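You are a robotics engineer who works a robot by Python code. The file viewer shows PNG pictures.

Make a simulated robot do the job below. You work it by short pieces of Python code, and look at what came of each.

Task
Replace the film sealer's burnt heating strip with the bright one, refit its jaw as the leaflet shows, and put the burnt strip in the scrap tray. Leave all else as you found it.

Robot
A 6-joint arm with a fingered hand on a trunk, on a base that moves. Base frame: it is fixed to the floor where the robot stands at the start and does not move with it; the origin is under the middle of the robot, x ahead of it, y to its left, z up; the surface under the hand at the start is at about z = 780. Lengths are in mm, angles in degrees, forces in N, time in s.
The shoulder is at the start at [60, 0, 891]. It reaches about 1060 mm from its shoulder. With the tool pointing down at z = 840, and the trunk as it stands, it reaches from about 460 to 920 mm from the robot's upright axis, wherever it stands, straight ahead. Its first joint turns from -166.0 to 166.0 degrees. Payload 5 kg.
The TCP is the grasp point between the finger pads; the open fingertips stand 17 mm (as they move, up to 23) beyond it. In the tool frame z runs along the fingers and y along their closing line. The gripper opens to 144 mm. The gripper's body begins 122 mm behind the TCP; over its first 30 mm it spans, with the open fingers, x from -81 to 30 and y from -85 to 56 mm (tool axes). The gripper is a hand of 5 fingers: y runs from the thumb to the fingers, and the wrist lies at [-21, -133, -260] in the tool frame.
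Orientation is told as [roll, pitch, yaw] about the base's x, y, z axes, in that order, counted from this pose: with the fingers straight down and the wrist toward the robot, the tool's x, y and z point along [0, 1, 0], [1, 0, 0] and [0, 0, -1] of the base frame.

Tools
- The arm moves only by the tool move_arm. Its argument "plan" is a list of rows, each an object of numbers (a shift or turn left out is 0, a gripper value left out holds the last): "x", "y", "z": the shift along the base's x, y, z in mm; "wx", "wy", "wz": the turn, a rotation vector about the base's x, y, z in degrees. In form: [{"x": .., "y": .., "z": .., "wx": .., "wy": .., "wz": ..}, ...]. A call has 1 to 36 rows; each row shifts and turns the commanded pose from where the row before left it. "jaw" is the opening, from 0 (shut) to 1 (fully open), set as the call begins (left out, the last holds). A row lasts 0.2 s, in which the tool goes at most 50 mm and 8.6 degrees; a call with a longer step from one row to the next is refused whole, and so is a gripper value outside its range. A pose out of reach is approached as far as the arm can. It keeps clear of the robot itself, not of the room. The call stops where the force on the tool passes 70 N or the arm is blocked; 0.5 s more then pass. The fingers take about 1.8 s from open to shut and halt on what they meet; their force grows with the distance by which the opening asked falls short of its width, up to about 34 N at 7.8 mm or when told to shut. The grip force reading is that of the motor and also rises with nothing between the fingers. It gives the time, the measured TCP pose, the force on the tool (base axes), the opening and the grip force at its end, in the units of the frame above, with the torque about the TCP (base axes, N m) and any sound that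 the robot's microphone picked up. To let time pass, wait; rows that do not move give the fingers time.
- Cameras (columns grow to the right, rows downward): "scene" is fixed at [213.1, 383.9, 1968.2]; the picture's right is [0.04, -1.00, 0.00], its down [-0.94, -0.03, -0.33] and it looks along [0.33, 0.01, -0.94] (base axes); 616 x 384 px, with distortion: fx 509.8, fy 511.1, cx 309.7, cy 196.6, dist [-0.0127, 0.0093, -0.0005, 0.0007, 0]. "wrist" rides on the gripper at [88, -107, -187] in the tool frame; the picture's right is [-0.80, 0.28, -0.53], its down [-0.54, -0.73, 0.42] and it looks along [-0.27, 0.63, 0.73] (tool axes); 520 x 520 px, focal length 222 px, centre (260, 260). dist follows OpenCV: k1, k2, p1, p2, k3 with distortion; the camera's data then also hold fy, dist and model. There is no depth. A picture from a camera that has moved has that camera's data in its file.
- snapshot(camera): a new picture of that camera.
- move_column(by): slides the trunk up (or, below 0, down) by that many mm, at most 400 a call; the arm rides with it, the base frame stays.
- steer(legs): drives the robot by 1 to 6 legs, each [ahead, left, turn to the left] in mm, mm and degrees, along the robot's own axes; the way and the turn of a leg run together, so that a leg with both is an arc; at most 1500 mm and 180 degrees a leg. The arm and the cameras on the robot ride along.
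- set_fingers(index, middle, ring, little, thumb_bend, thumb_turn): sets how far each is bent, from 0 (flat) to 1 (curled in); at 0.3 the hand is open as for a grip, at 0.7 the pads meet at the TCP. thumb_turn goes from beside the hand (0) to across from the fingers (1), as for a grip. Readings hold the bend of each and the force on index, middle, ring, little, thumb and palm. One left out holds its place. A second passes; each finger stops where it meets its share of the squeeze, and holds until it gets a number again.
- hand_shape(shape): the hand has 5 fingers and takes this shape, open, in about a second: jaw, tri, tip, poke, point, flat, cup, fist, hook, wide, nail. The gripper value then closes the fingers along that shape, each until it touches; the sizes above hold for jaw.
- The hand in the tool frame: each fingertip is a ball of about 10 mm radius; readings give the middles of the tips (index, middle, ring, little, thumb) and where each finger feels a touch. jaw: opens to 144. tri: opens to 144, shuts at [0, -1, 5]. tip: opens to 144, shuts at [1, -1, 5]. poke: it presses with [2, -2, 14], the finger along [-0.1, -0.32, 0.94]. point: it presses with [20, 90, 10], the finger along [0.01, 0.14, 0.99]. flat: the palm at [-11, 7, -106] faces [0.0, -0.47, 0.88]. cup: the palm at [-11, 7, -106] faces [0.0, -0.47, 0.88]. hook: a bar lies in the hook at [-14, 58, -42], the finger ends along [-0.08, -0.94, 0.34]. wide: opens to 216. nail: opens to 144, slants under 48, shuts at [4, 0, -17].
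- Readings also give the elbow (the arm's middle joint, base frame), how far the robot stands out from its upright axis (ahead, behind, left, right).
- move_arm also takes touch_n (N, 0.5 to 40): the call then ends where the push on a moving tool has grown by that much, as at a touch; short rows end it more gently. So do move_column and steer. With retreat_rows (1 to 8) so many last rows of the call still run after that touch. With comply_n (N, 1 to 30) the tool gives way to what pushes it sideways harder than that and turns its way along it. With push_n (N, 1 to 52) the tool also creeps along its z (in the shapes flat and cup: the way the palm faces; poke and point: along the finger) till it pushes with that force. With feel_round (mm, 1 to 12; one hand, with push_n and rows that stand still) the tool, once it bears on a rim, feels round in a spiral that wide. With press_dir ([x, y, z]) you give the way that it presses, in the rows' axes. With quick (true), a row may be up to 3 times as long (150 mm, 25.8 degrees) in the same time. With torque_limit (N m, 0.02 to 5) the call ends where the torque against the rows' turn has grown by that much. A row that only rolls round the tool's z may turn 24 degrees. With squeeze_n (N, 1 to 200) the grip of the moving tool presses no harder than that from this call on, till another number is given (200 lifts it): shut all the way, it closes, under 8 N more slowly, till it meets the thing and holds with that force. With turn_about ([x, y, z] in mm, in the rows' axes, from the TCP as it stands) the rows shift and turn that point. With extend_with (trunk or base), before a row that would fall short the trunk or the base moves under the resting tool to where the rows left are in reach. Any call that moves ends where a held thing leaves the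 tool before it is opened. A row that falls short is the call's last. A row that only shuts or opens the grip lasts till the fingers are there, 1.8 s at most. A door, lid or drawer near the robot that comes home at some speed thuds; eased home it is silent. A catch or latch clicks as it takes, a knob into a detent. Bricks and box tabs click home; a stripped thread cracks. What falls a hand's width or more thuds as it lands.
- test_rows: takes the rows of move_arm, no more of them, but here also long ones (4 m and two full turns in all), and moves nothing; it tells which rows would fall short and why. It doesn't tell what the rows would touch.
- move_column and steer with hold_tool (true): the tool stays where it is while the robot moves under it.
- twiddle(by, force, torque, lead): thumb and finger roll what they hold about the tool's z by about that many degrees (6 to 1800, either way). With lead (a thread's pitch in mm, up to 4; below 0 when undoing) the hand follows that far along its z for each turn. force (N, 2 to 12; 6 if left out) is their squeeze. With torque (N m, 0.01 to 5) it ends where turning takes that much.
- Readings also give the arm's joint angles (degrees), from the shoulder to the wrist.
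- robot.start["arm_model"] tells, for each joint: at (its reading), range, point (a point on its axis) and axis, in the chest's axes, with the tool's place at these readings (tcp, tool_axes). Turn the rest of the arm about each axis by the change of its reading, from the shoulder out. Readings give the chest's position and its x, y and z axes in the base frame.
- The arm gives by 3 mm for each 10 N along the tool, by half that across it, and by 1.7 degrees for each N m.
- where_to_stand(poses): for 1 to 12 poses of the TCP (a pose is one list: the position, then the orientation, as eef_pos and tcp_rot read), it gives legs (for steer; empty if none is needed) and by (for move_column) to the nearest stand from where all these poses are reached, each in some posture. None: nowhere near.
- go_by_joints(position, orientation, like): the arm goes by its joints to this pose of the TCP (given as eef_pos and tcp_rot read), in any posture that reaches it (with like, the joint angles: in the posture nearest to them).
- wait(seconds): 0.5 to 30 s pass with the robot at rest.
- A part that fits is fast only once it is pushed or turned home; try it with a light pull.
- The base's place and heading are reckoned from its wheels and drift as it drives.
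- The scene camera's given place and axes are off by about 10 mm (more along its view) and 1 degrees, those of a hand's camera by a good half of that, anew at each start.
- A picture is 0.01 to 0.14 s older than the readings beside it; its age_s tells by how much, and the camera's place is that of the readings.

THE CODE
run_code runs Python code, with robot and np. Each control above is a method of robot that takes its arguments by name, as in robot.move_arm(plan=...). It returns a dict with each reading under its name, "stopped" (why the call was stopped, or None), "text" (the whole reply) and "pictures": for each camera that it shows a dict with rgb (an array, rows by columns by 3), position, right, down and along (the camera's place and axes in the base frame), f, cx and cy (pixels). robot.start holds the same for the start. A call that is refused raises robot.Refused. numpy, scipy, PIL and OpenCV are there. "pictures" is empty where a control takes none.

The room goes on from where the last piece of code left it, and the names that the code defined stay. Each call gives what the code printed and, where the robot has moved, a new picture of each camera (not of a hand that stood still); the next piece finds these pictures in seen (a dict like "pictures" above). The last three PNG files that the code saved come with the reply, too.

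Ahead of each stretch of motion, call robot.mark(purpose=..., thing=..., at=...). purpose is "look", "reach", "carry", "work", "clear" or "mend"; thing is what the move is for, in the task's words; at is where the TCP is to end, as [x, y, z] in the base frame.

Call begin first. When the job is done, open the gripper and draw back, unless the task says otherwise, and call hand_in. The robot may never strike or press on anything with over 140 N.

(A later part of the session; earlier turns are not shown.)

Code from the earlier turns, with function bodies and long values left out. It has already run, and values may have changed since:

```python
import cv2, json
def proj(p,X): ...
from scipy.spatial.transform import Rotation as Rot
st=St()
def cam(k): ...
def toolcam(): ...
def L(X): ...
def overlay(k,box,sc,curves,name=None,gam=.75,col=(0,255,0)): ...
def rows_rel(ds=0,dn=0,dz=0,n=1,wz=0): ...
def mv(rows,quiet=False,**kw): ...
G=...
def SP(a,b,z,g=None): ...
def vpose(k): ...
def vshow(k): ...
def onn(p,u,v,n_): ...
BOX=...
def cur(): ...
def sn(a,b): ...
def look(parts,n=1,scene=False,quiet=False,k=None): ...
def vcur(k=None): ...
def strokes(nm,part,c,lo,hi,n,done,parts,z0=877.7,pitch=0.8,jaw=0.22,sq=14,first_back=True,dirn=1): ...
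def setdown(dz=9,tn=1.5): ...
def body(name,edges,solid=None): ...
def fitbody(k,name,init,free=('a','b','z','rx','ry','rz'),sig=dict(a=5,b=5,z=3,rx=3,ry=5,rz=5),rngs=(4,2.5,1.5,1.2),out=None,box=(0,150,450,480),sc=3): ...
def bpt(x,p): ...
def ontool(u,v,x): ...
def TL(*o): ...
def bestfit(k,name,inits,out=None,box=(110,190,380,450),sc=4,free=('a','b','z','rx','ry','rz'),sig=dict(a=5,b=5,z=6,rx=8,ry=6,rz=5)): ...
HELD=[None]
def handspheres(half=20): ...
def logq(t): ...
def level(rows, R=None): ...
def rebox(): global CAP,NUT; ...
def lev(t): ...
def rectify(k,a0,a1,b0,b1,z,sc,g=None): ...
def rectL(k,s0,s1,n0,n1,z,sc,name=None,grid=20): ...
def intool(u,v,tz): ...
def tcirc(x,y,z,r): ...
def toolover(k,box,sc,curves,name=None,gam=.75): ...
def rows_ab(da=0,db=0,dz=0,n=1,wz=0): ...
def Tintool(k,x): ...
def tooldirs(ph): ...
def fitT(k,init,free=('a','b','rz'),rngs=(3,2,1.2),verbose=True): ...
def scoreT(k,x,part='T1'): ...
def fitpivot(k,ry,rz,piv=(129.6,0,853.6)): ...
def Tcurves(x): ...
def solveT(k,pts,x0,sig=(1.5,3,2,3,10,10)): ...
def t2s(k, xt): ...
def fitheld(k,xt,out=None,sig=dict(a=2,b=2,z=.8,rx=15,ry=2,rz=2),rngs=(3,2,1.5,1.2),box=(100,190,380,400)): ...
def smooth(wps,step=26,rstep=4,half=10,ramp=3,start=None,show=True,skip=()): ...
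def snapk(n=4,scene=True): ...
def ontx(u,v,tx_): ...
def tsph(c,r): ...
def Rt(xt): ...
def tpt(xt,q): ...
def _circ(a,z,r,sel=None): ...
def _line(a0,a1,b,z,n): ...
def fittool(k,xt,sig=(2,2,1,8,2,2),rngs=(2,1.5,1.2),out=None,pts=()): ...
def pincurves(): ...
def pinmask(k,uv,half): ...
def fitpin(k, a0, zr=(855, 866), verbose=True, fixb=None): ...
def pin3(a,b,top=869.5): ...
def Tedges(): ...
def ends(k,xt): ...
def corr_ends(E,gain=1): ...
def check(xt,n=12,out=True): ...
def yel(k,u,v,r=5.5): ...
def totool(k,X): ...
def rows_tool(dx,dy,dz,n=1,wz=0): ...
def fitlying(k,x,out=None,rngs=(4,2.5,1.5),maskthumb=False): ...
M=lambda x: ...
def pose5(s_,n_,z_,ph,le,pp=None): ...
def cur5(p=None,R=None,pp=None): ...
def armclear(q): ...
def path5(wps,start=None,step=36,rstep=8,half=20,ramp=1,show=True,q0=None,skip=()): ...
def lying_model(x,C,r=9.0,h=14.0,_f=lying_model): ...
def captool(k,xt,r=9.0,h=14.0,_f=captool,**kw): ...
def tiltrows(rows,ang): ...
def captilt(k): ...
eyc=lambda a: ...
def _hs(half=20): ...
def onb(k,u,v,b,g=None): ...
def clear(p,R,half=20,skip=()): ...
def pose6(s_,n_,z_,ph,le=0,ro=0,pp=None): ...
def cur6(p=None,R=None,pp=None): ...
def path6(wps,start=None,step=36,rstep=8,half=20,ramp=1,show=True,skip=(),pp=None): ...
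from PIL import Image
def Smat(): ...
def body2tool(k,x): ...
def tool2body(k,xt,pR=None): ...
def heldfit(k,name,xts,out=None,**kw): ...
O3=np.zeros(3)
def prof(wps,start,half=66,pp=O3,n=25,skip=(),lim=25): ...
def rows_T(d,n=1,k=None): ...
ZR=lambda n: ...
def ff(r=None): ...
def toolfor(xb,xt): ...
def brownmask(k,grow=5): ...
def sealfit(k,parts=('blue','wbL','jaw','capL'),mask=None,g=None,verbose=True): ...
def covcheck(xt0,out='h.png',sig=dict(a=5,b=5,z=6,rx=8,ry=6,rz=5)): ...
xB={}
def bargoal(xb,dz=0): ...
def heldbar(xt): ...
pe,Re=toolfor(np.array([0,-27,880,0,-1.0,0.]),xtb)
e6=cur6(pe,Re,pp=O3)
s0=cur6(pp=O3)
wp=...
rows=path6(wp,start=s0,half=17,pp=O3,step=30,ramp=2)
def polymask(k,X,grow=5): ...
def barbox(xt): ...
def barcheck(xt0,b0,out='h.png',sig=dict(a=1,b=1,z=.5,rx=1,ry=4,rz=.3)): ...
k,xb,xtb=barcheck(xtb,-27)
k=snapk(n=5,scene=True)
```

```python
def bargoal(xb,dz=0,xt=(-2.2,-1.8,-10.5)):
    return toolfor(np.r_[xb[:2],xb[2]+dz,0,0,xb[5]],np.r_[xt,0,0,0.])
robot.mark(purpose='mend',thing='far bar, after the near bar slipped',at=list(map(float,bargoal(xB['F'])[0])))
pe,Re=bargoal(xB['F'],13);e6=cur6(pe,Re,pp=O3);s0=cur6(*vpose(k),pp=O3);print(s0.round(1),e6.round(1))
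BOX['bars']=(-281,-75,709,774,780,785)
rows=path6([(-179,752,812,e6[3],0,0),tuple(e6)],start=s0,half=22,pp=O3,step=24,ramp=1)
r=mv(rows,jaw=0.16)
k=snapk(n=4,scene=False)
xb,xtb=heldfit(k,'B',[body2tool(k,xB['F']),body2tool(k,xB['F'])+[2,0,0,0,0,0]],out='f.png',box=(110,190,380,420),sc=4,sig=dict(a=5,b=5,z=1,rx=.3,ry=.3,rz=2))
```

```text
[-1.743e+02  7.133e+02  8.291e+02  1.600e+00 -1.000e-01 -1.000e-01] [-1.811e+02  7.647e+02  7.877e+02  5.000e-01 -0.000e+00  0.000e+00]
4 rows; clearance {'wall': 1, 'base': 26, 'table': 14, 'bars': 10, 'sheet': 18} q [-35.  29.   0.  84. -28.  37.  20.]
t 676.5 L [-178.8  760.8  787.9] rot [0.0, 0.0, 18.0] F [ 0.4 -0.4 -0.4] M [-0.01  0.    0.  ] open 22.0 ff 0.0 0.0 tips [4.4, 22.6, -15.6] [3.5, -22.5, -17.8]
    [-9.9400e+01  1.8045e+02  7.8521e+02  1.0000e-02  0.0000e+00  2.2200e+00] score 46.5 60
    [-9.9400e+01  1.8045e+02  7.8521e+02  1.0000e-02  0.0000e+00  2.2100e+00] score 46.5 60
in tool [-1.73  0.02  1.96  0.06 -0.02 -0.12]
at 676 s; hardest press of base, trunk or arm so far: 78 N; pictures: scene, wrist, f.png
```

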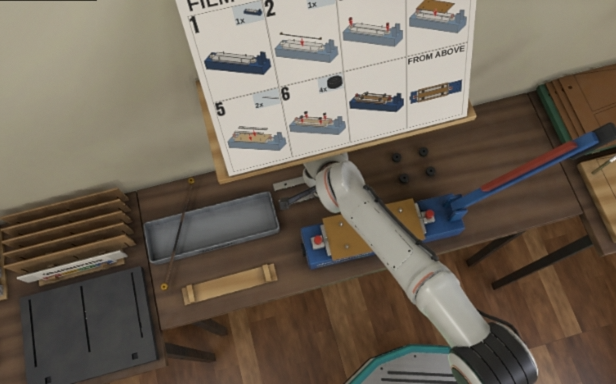

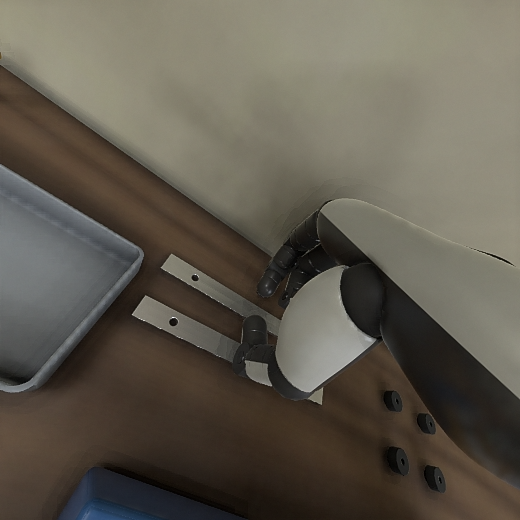

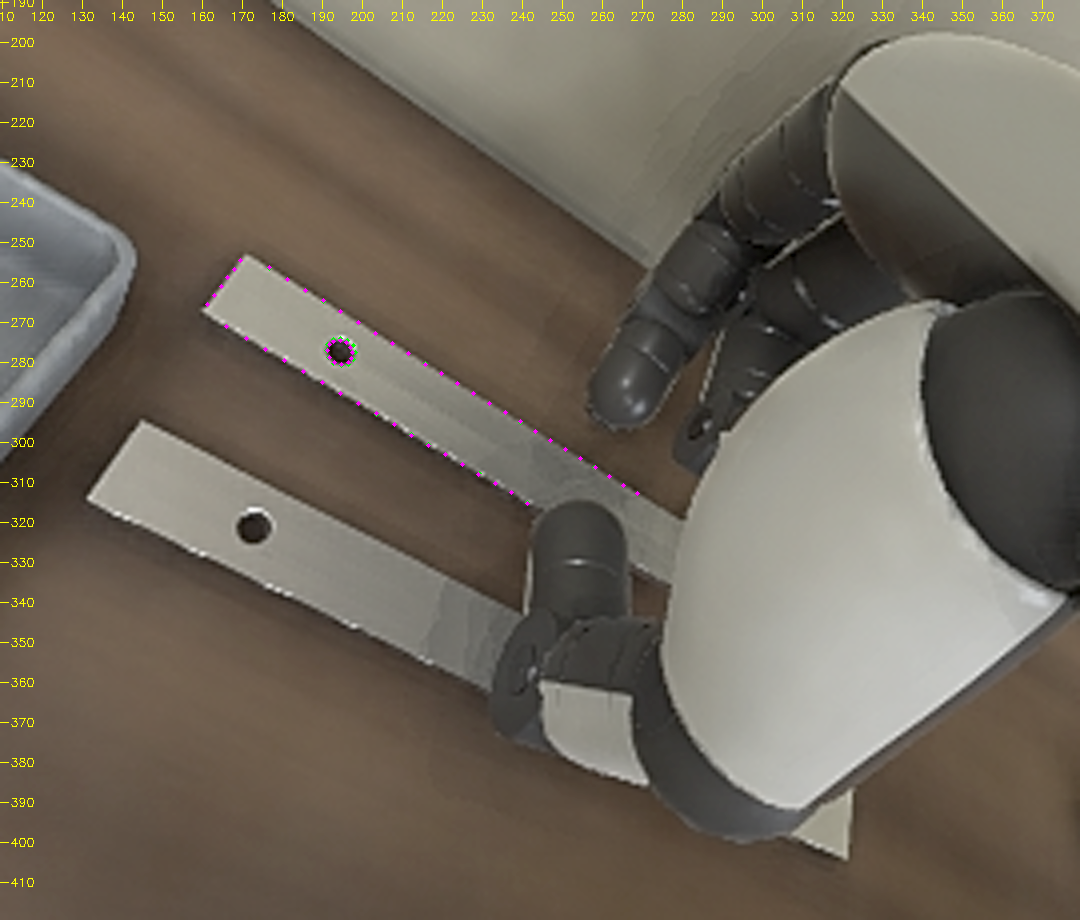

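```python
r=mv(rows_T((0.5,1.3,8.5),2)+rows_T((0,0,6),4),touch_n=3)
k=snapk(n=4,scene=False)
xb,xtb=heldfit(k,'B',[body2tool(k,xb)],out='f.png',box=(110,190,380,420),sc=4,sig=dict(a=5,b=5,z=.7,rx=.3,ry=.3,rz=2))
```

```text
t 678.5 L [-180.1  762.3  774.2] rot [0.0, 0.0, 17.9] F [-0.8 -0.2  0.8] M [-0.05 -0.02 -0.01] open 22.4 ff 0.4 1.0 tips [4.4, 22.6, -15.6] [3.5, -22.5, -17.8]
   STOP stopped in row 6: the force on the tool changed by as much as was asked; the commanded pose now lies on the row's line, as far along as the tool got
   + touch [None, None, None, None, [1.7, -36.1, -10.7]]
    [-9.8230e+01  1.8008e+02  7.8530e+02  5.0000e-02  2.0000e-02  2.2800e+00] score 44.5 58
in tool [ -1.52  -1.11 -10.01  -0.1    0.15  -0.28]
at 678 s; hardest press of base, trunk or arm so far: 78 N; pictures: scene, wrist, f.png
```

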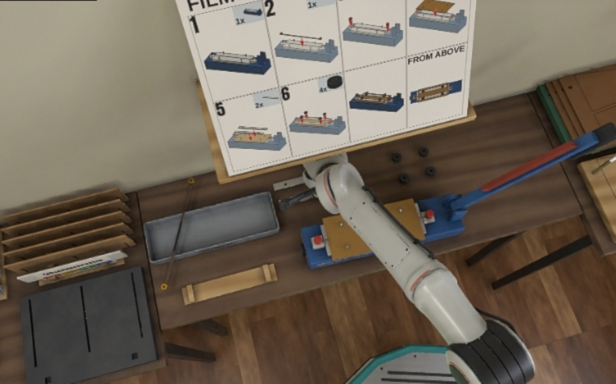

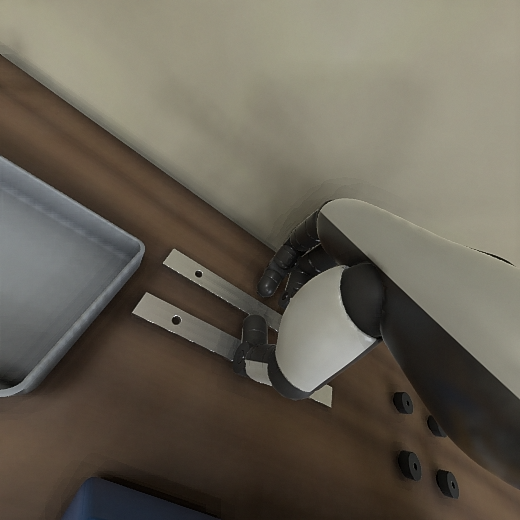

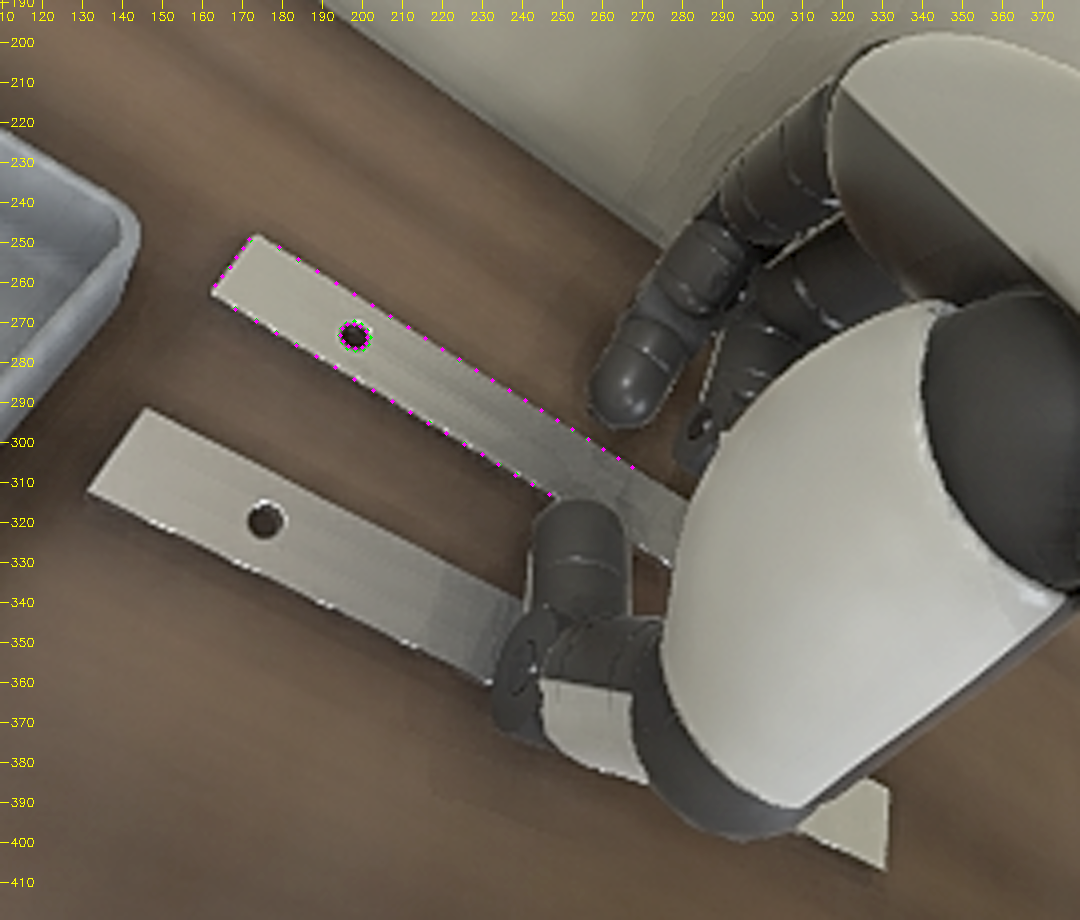

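```python
r=mv(rows_T((0.7,0.6,0),1)+ZR(8),jaw=0,squeeze_n=5,push_n=3)
k=snapk(n=4,scene=False)
xb,xtb=heldfit(k,'B',[xtb],sig=dict(a=5,b=5,z=.7,rx=.3,ry=.3,rz=2))
xt_table=xtb.copy();k_tab=k
robot.mark(purpose='carry',thing='far bar',at=list(map(float,SP(-2.2,28.5,851))))
r=mv(rows_rel(0,0,8,1)+ZR(2))
k=snapk(n=4,scene=False)
xb,xtb=heldfit(k,'B',[xt_table+[0,0,0,0,ry,0] for ry in(-3,0,3)],out='f.png',box=(150,230,310,350),sc=7,sig=dict(a=.7,b=.7,z=1,rx=3,ry=6,rz=.3))
```

```text
t 681.5 L [-181.7  763.   774.9] rot [0.1, -0.1, 17.9] F [ 1.3 -0.   3.2] M [-0.01  0.03 -0.02] open 10.7 ff 5.1 4.9 tips [5.3, 15.4, -14.8] [2.9, -19.5, -17.8]
   + touch [[1.7, 7.2, -9.6], None, None, None, [-1.9, -9.6, -7.5]]
    [-1.0024e+02  1.8190e+02  7.8423e+02  8.0000e-02  1.6000e-01  2.4500e+00] score 39.2 53
in tool [ -1.41  -0.55 -10.05  -0.12   0.15  -0.44]
t 682.1 L [-182.1  764.1  781. ] rot [0.0, 0.0, 18.0] F [-0.2 -0.5 -0.3] M [-0.02  0.02 -0.02] open 9.6 ff 3.6 3.4 tips [5.2, 14.6, -15.1] [3.2, -18.5, -17.1]
   + touch [[-1.0, 7.9, -6.5], None, None, None, [-1.8, -10.5, -6.8]]
    [-1.0346e+02  1.8167e+02  7.9088e+02 -9.0000e-02 -5.2100e+00  2.6400e+00] score 37.0 53
    [-1.0345e+02  1.8167e+02  7.9087e+02 -1.1000e-01 -5.1600e+00  2.6600e+00] score 37.0 53
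    [-1.0250e+02  1.8097e+02  7.8997e+02  3.8000e-01  1.7700e+00  2.5700e+00] score 13.3 42
in tool [-0.81 -0.76 -9.99  0.08 -5.15 -0.55]
at 682 s; hardest press of base, trunk or arm so far: 78 N; pictures: scene, wrist, f.png
```

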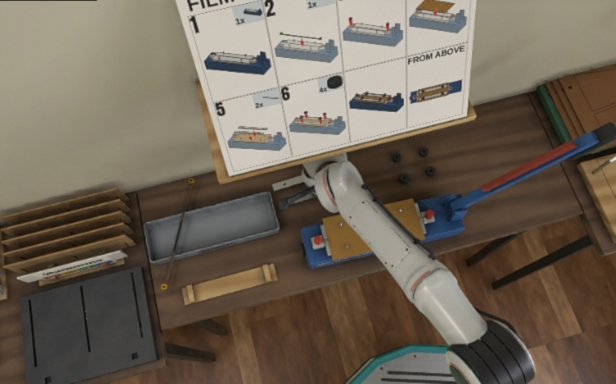

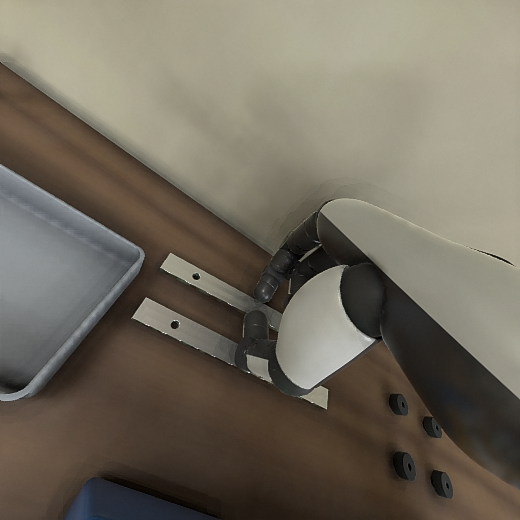

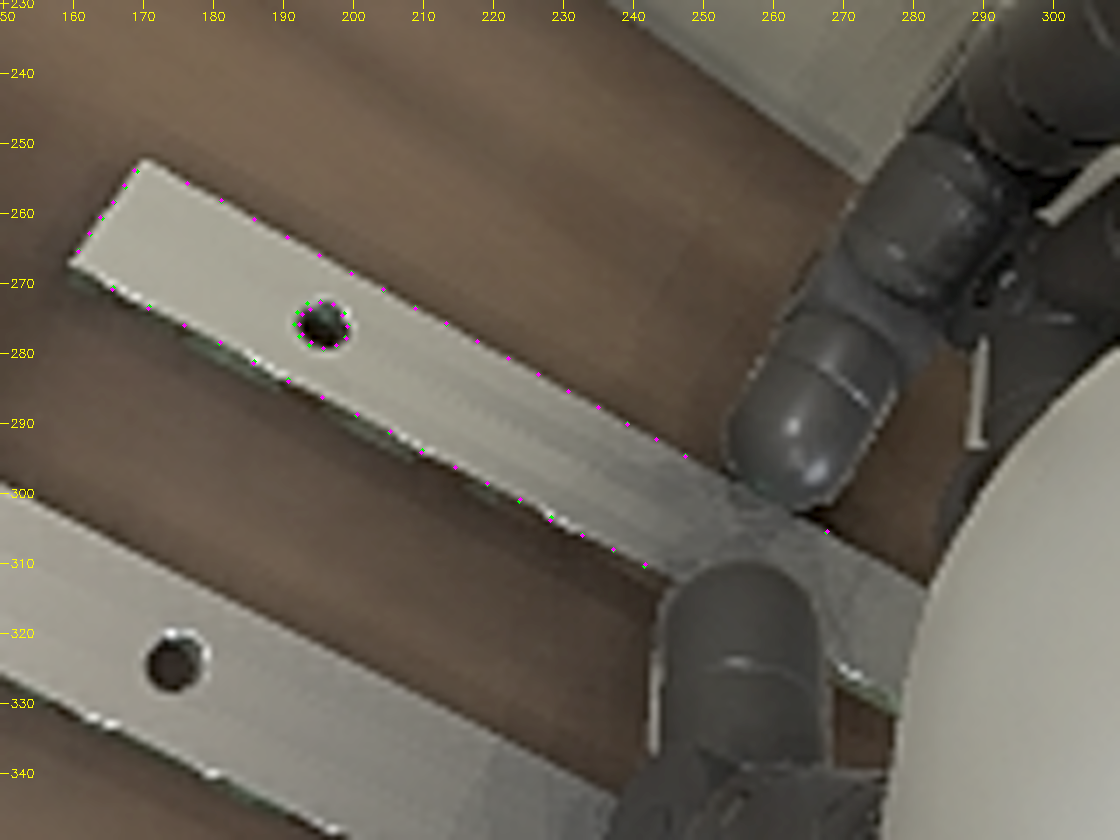

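```python
r=mv(ZR(1)+rows_rel(0,0,10,2)+ZR(1),jaw=0,squeeze_n=7)
k=snapk(n=4,scene=False)
xb,xtb=heldfit(k,'B',[xt_table+[0,0,0.5,0,ry,0] for ry in(-9,-7,-5,-3)],out='f.png',box=(150,230,310,350),sc=7,sig=dict(a=.7,b=.7,z=1,rx=3,ry=6,rz=.3))
```

```text
t 683.1 L [-180.8  763.5  791.4] rot [0.0, 0.0, 17.9] F [ 0.  -0.5 -0.6] M [ 0.02  0.   -0.01] open 9.7 ff 6.5 6.5 tips [4.6, 14.5, -16.4] [3.2, -18.5, -17.1]
   + touch [[-1.3, 6.9, -7.6], None, None, None, [-1.8, -10.7, -7.0]]
    [-1.0132e+02  1.8228e+02  8.0138e+02  7.2000e-01 -4.7400e+00  2.5200e+00] score 38.4 53
    [-1.0131e+02  1.8227e+02  8.0138e+02  7.3000e-01 -4.7000e+00  2.5300e+00] score 38.4 53
    [-1.0130e+02  1.8227e+02  8.0137e+02  7.2000e-01 -4.6700e+00  2.5400e+00] score 38.5 53
    [-1.0130e+02  1.8226e+02  8.0137e+02  7.4000e-01 -4.6500e+00  2.5500e+00] score 38.5 53
in tool [-0.96 -0.61 -9.52 -0.71 -4.59 -0.52]
at 683 s; hardest press of base, trunk or arm so far: 78 N; pictures: scene, wrist, f.png
```

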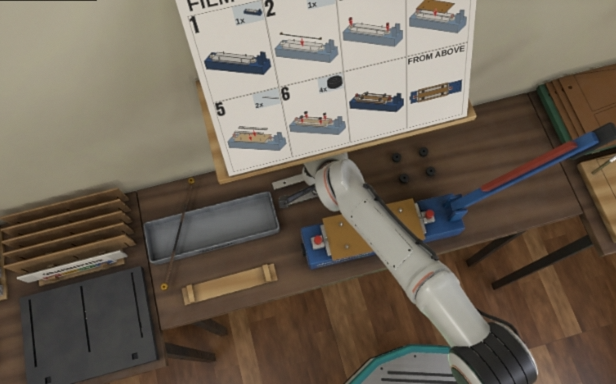

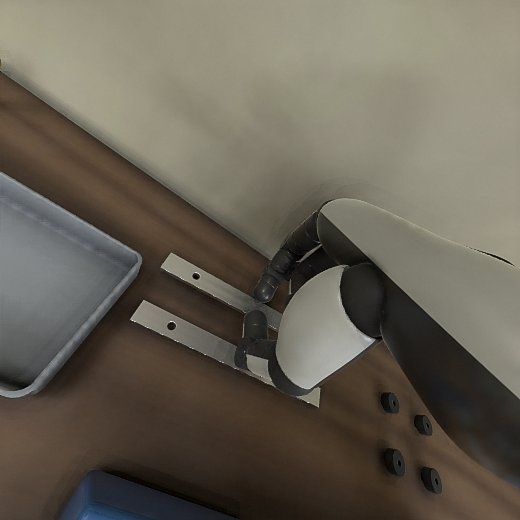

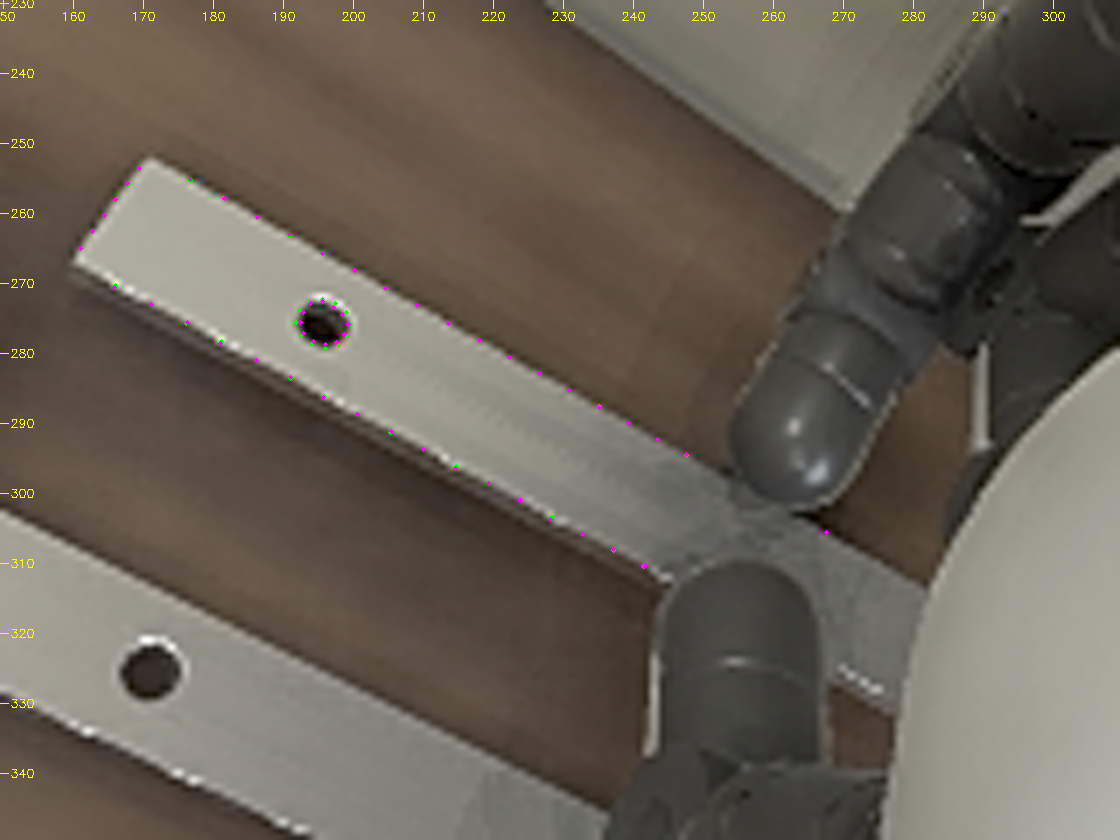

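```python
HELD[0]=heldbar(xtb);BOX['bars']=(-277,-73,706,733,780,785)
pe,Re=toolfor(np.array([0,27,879,0,-1.0,0.]),xtb);e6=cur6(pe,Re,pp=O3);print(e6.round(2))
s0=cur6(pp=O3)
wp=[(-176,748,813,0,-1,0),(-160,712,846,-.5,-2.5,0),(-130,668,874,-1.5,-3.5,-.5),(e6[0]-10,e6[1]+16,878,e6[3],e6[4],e6[5]),tuple(e6)]
prof(wp,s0,half=17,n=14)
rows=path6(wp,start=s0,half=17,pp=O3,step=24,ramp=3)
```

```text
[-8.5400e+01  6.0599e+02  8.6955e+02 -2.4900e+00 -3.5900e+00 -7.2000e-01]
[-181, 763, 791, 0, 0, 0] {'wall': 8, 'trayF': 10, 'trayR': 10, 'table': 7, 'bars': 16} 84
[-178, 754, 805, 0, -1, 0] {'wall': 17, 'trayF': 8, 'trayR': 8, 'table': 22, 'bars': 21} 86
[-175, 744, 818, 0, -1, 0] {'trayF': 14, 'trayR': 14} 88
[-170, 732, 829, 0, -2, 0] {} 90
[-164, 720, 839, 0, -2, 0] {} 92
[-158, 708, 849, -1, -3, 0] {'sheet': 24} 94
[-150, 696, 859, -1, -3, 0] {'sheet': 22} 96
[-142, 684, 867, -1, -3, 0] {} 98
[-133, 672, 873, -1, -3, 0] {'studs': 23} 100
[-123, 659, 875, -2, -4, -1] {'studs': 21} 103
[-113, 646, 877, -2, -4, -1] {'studs': 21, 'sheet': 25} 105
[-103, 632, 878, -2, -4, -1] {'studs': 18, 'sheet': 24} 108
[-93, 619, 878, -2, -4, -1] {'jaw': 24, 'studs': 13, 'sheet': 24} 111
[-85, 606, 870, -2, -4, -1] {'jaw': 16, 'studs': 4, 'capL': 21, 'capR': 21, 'sheet': 16} 114
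13 rows; clearance {'wall': 8, 'jaw': 16, 'trayF': 8, 'trayR': 8, 'studs': 4, 'table': 7, 'bars': 16, 'capL': 21, 'capR': 21, 'sheet': 16} q [-27.  -2.   0. 114. -18.  38.   9.]
at 683 s; hardest press of base, trunk or arm so far: 78 N; pictures: none, as the robot has not moved
```

```python
r=mv(rows)
if not r['stopped']: k,xb,xtb=barcheck(xtb,27)
```

```text
t 686.0 L [-85.8 605.5 868.9] rot [3.7, 0.6, 15.4] F [ 1.5  0.3 -0.6] M [0.01 0.02 0.01] open 9.7 ff 6.4 6.5 tips [4.6, 14.5, -16.4] [4.6, -18.0, -18.2]
   + touch [[-0.7, 8.4, -6.2], None, None, None, [-2.2, -10.7, -6.9]]
280 vision [ -1.69  28.58 869.71] [ 3.74  0.59 -0.33] read [ -1.9  27.  868.9] [ 3.7  0.6 -0.4]
    [-1.0000e-01  2.8140e+01  8.7915e+02  8.0000e-02 -2.7300e+00  1.7000e-01] score 28.7 52
    [-8.0000e-02  2.8140e+01  8.7915e+02  1.0000e-01 -2.7000e+00  1.8000e-01] score 29.8 53
    [-1.0000e-01  2.8140e+01  8.7915e+02  9.0000e-02 -2.7500e+00  1.6000e-01] score 28.6 52
in tool [-0.98 -0.53 -9.52 -0.68 -6.44 -0.52]
hole bottoms [[-69.8, 27.9, 870.9], [70.1, 28.4, 877.4]]
at 686 s; hardest press of base, trunk or arm so far: 78 N; pictures: scene, wrist, f.png, h.png
```

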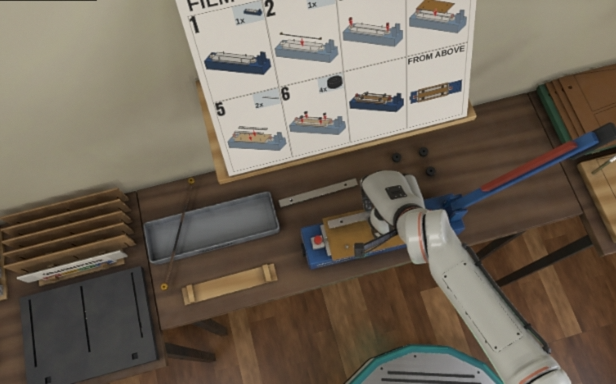

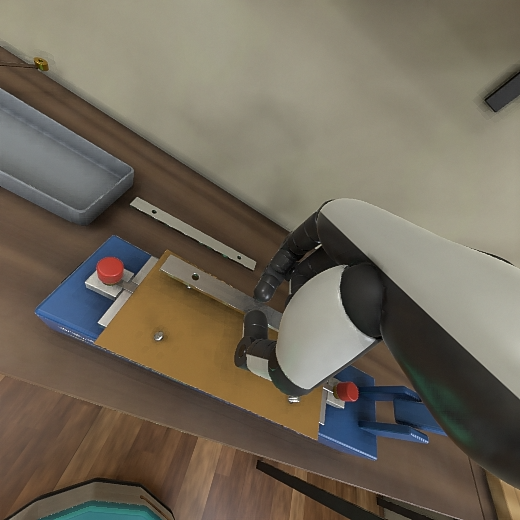

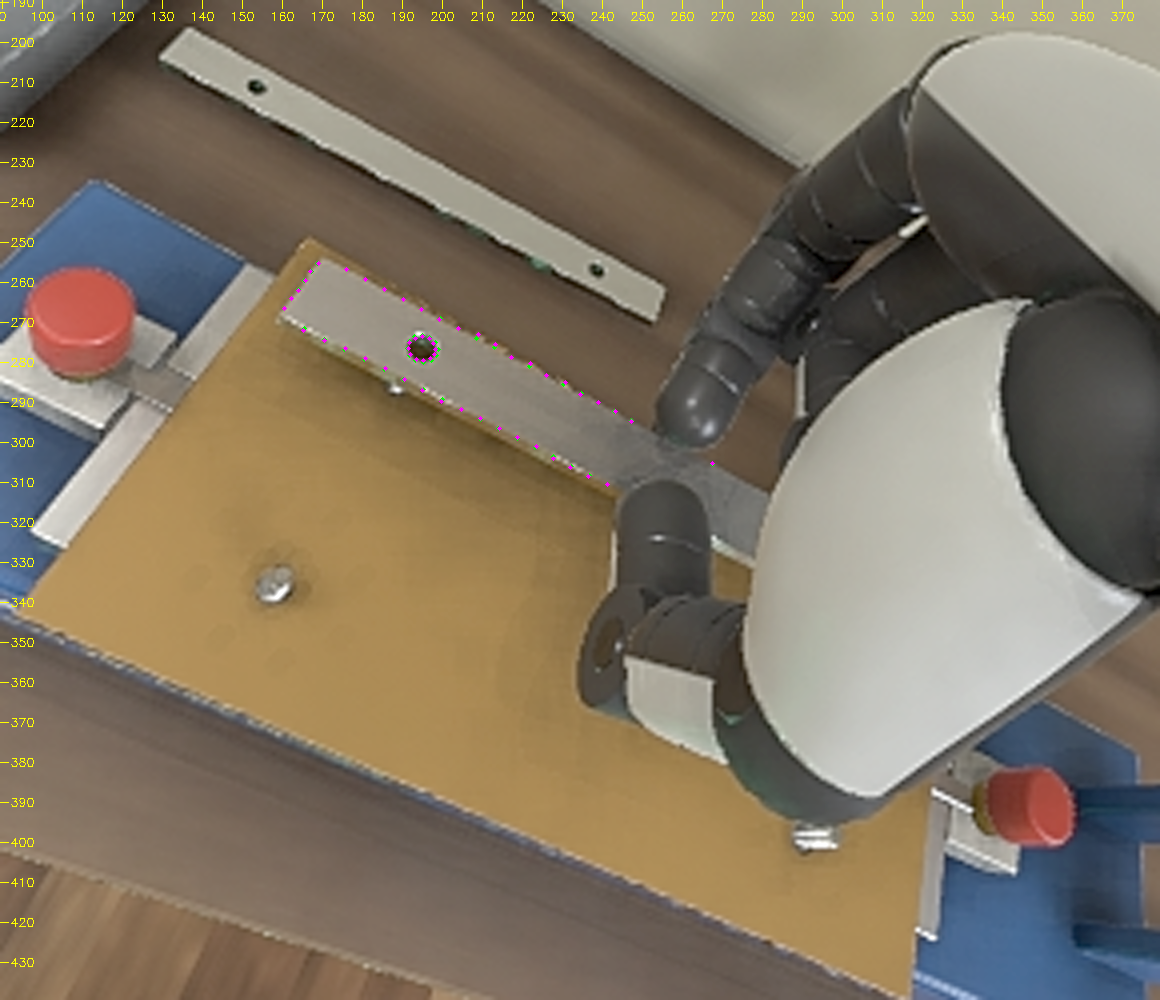

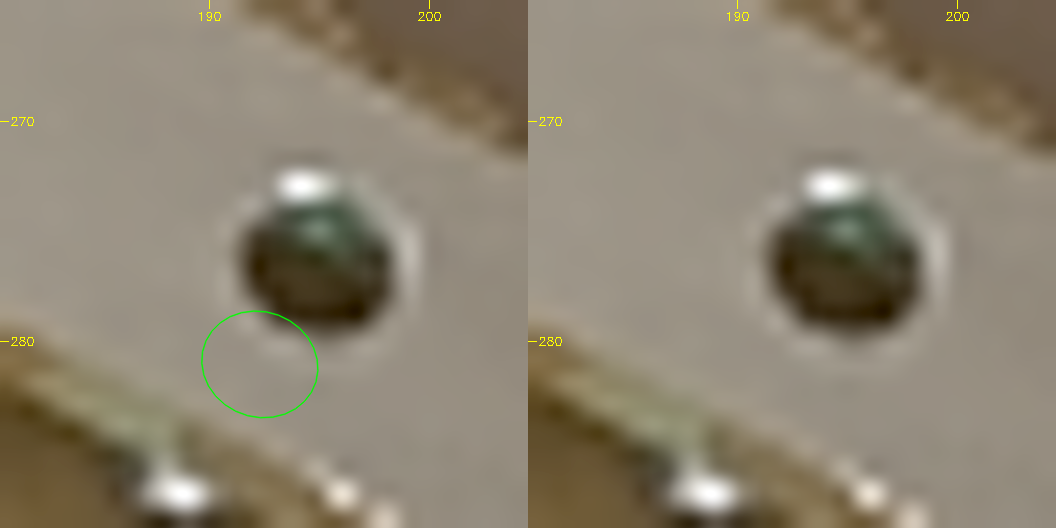

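```python
r=mv(rows_ab(0,-1.3,-2,1,wz=-0.15))
k,xb,xtb=barcheck(xtb,27)
```

```text
t 686.5 L [-86.4 603.5 867. ] rot [3.5, 0.7, 14.9] F [-0.  -0.1 -0.7] M [ 0.    0.   -0.06] open 9.7 ff 6.5 6.4 tips [4.6, 14.5, -16.4] [4.6, -18.0, -18.2]
   + touch [[-0.7, 7.9, -7.0], None, None, None, [-2.5, -9.3, -6.6]]
281 vision [ -2.06  26.16 867.75] [ 3.72  0.59 -0.81] read [ -2.5  25.  867. ] [ 3.5  0.7 -0.9]
    [-5.1000e-01  2.5680e+01  8.7715e+02 -4.0000e-02 -2.6600e+00 -3.2000e-01] score 35.2 53
    [-5.0000e-01  2.5670e+01  8.7715e+02 -5.0000e-02 -2.6100e+00 -3.2000e-01] score 35.0 53
    [-5.2000e-01  2.5690e+01  8.7716e+02 -4.0000e-02 -2.6900e+00 -3.3000e-01] score 34.9 53
in tool [-0.94 -0.56 -9.48 -0.54 -6.38 -0.49]
hole bottoms [[-70.2, 26.1, 868.9], [69.6, 25.3, 875.4]]
at 687 s; hardest press of base, trunk or arm so far: 78 N; pictures: scene, wrist, f.png, h.png
```

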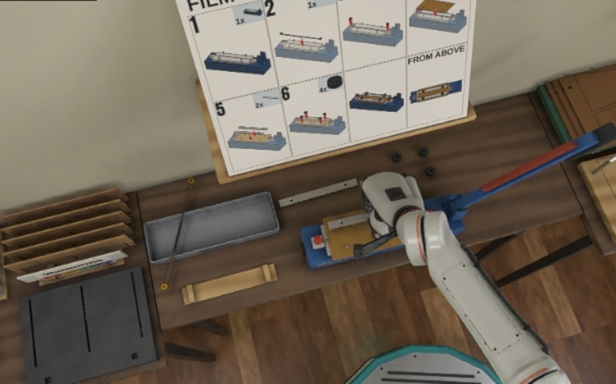

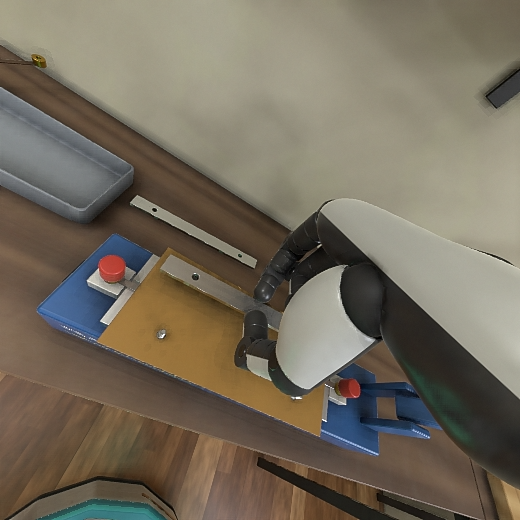

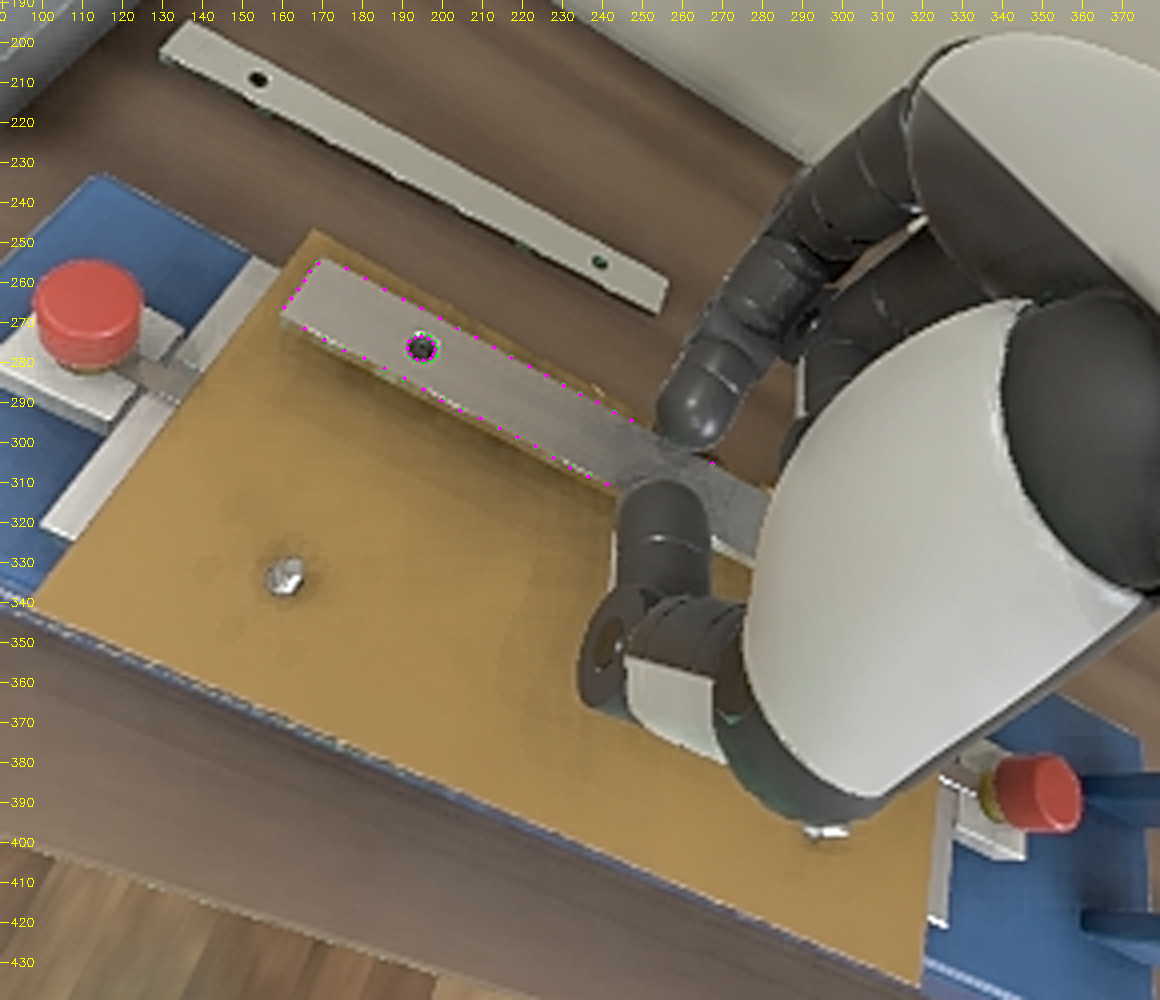

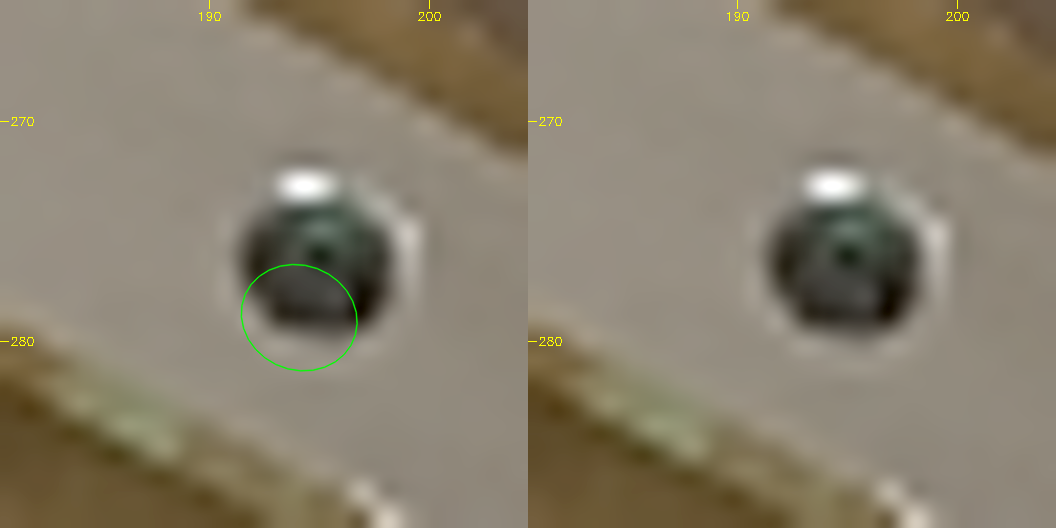

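```python
r=mv(rows_ab(0.2,0.5,-1,1,wz=0.2)+rows_ab(0,0,-5,3),touch_n=2.5)
k,xb,xtb=barcheck(xtb,27)
```

```text
t 687.6 L [-86.3 605.5 861.9] rot [3.6, 0.8, 15.4] F [ 0.4 -0.4  0.1] M [ 0.   -0.02  0.01] open 9.7 ff 6.5 6.5 tips [4.6, 14.5, -16.4] [4.6, -18.0, -18.2]
   + touch [[-0.3, 7.9, -7.2], None, None, None, [-2.8, -10.4, -6.8]]
282 vision [ -2.23  27.95 862.19] [ 3.66  0.81 -0.29] read [ -2.5  27.  861.9] [ 3.6  0.8 -0.4]
    [-7.1000e-01  2.7510e+01  8.7156e+02 -2.7000e-01 -2.8300e+00  1.6000e-01] score 36.8 52
    [-7.2000e-01  2.7530e+01  8.7157e+02 -2.5000e-01 -2.8500e+00  1.7000e-01] score 37.6 53
    [-7.2000e-01  2.7530e+01  8.7157e+02 -2.7000e-01 -2.8500e+00  1.6000e-01] score 36.8 52
in tool [-0.91 -0.55 -9.45 -0.56 -6.52 -0.45]
hole bottoms [[-70.4, 27.3, 863.1], [69.4, 27.7, 870.1]]
at 688 s; hardest press of base, trunk or arm so far: 78 N; pictures: scene, wrist, f.png, h.png
```

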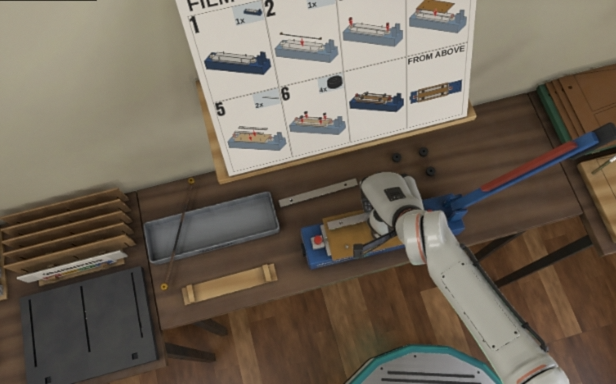

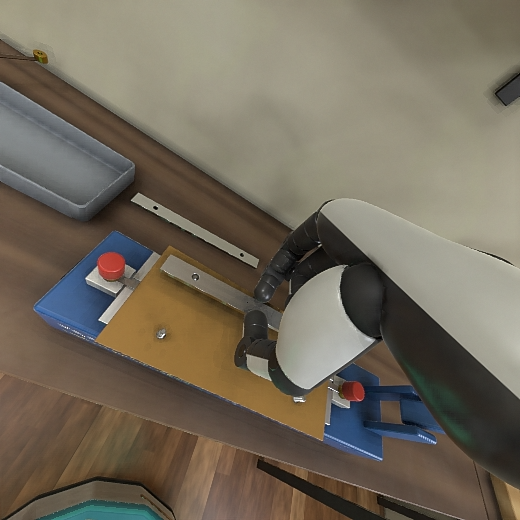

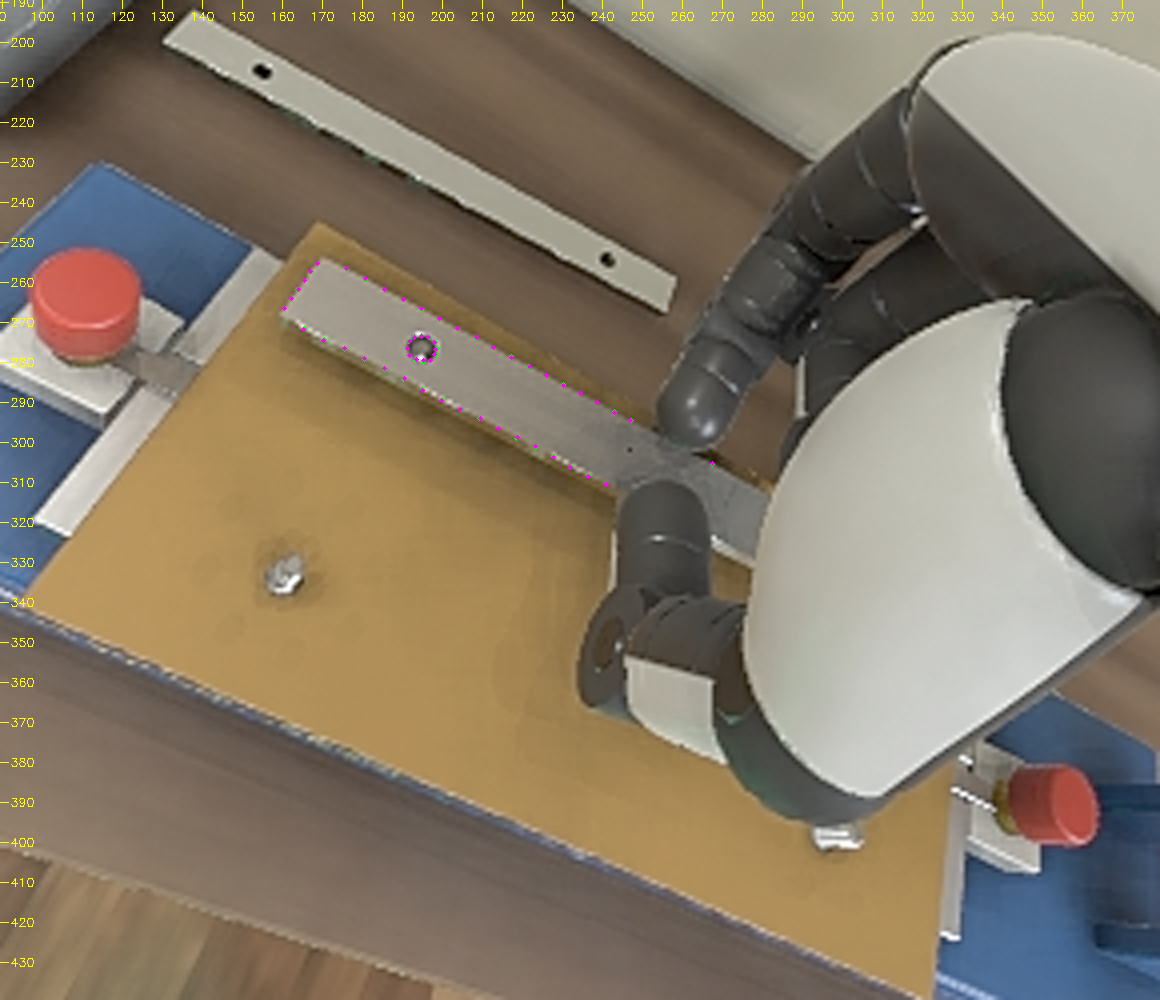

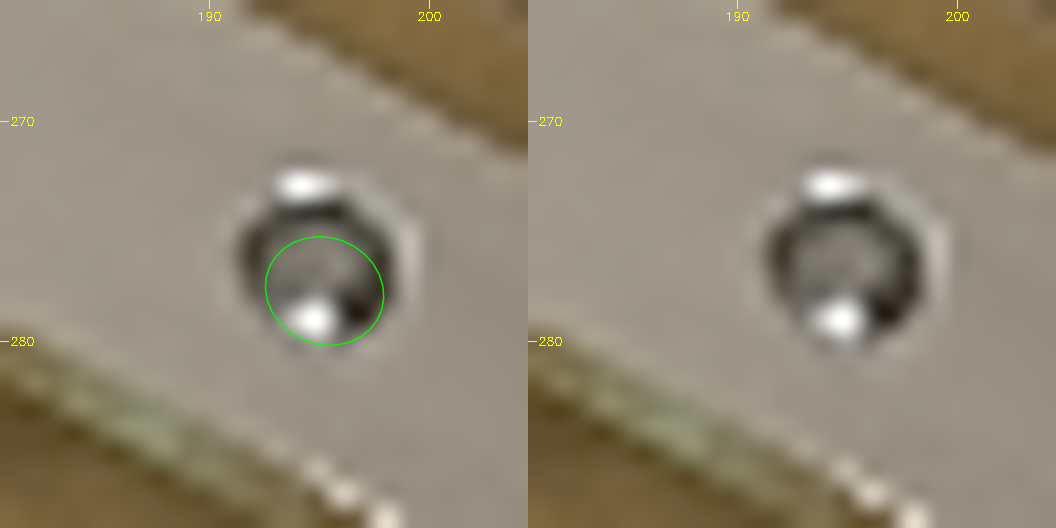

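```python
r=mv(rows_ab(0.3,-0.3,-1.5,1)+rows_ab(0,0,-10.5,7),touch_n=2)
k,xb,xtb=barcheck(xtb+[0,0,0,0,2,0],27,sig=dict(a=1,b=1,z=1,rx=1,ry=4,rz=.5))
```

```text
t 689.9 L [-85.  604.7 851.4] rot [3.6, 0.7, 15.5] F [-0.3  2.  -0.5] M [-0.01  0.03  0.06] open 9.6 ff 8.3 5.6 tips [4.6, 14.2, -14.2] [4.6, -18.0, -18.2]
   STOP stopped in row 8: the force on the tool changed by as much as was asked; the commanded pose now lies on the row's line, as far along as the tool got
   + touch [[0.4, 8.6, -7.8], None, None, None, [-1.7, -10.2, -6.5]]
283 vision [ -1.06  26.87 851.76] [ 3.76  0.74 -0.3 ] read [ -1.1  26.3 851.4] [ 3.6  0.7 -0.3]
    [ 3.0000e-01  2.6850e+01  8.6095e+02 -4.9000e-01 -8.7000e-01 -1.0000e-01] score 36.9 51
    [ 2.500e-01  2.687e+01  8.609e+02 -4.700e-01 -9.100e-01 -1.200e-01] score 37.2 51
    [ 2.9000e-01  2.6850e+01  8.6097e+02 -4.7000e-01 -9.4000e-01 -1.2000e-01] score 37.2 51
in tool [-0.71 -0.12 -9.21 -0.26 -4.67 -0.18]
hole bottoms [[-69.7, 27.0, 854.8], [70.3, 26.7, 857.0]]
at 690 s; hardest press of base, trunk or arm so far: 78 N; pictures: scene, wrist, f.png, h.png
```

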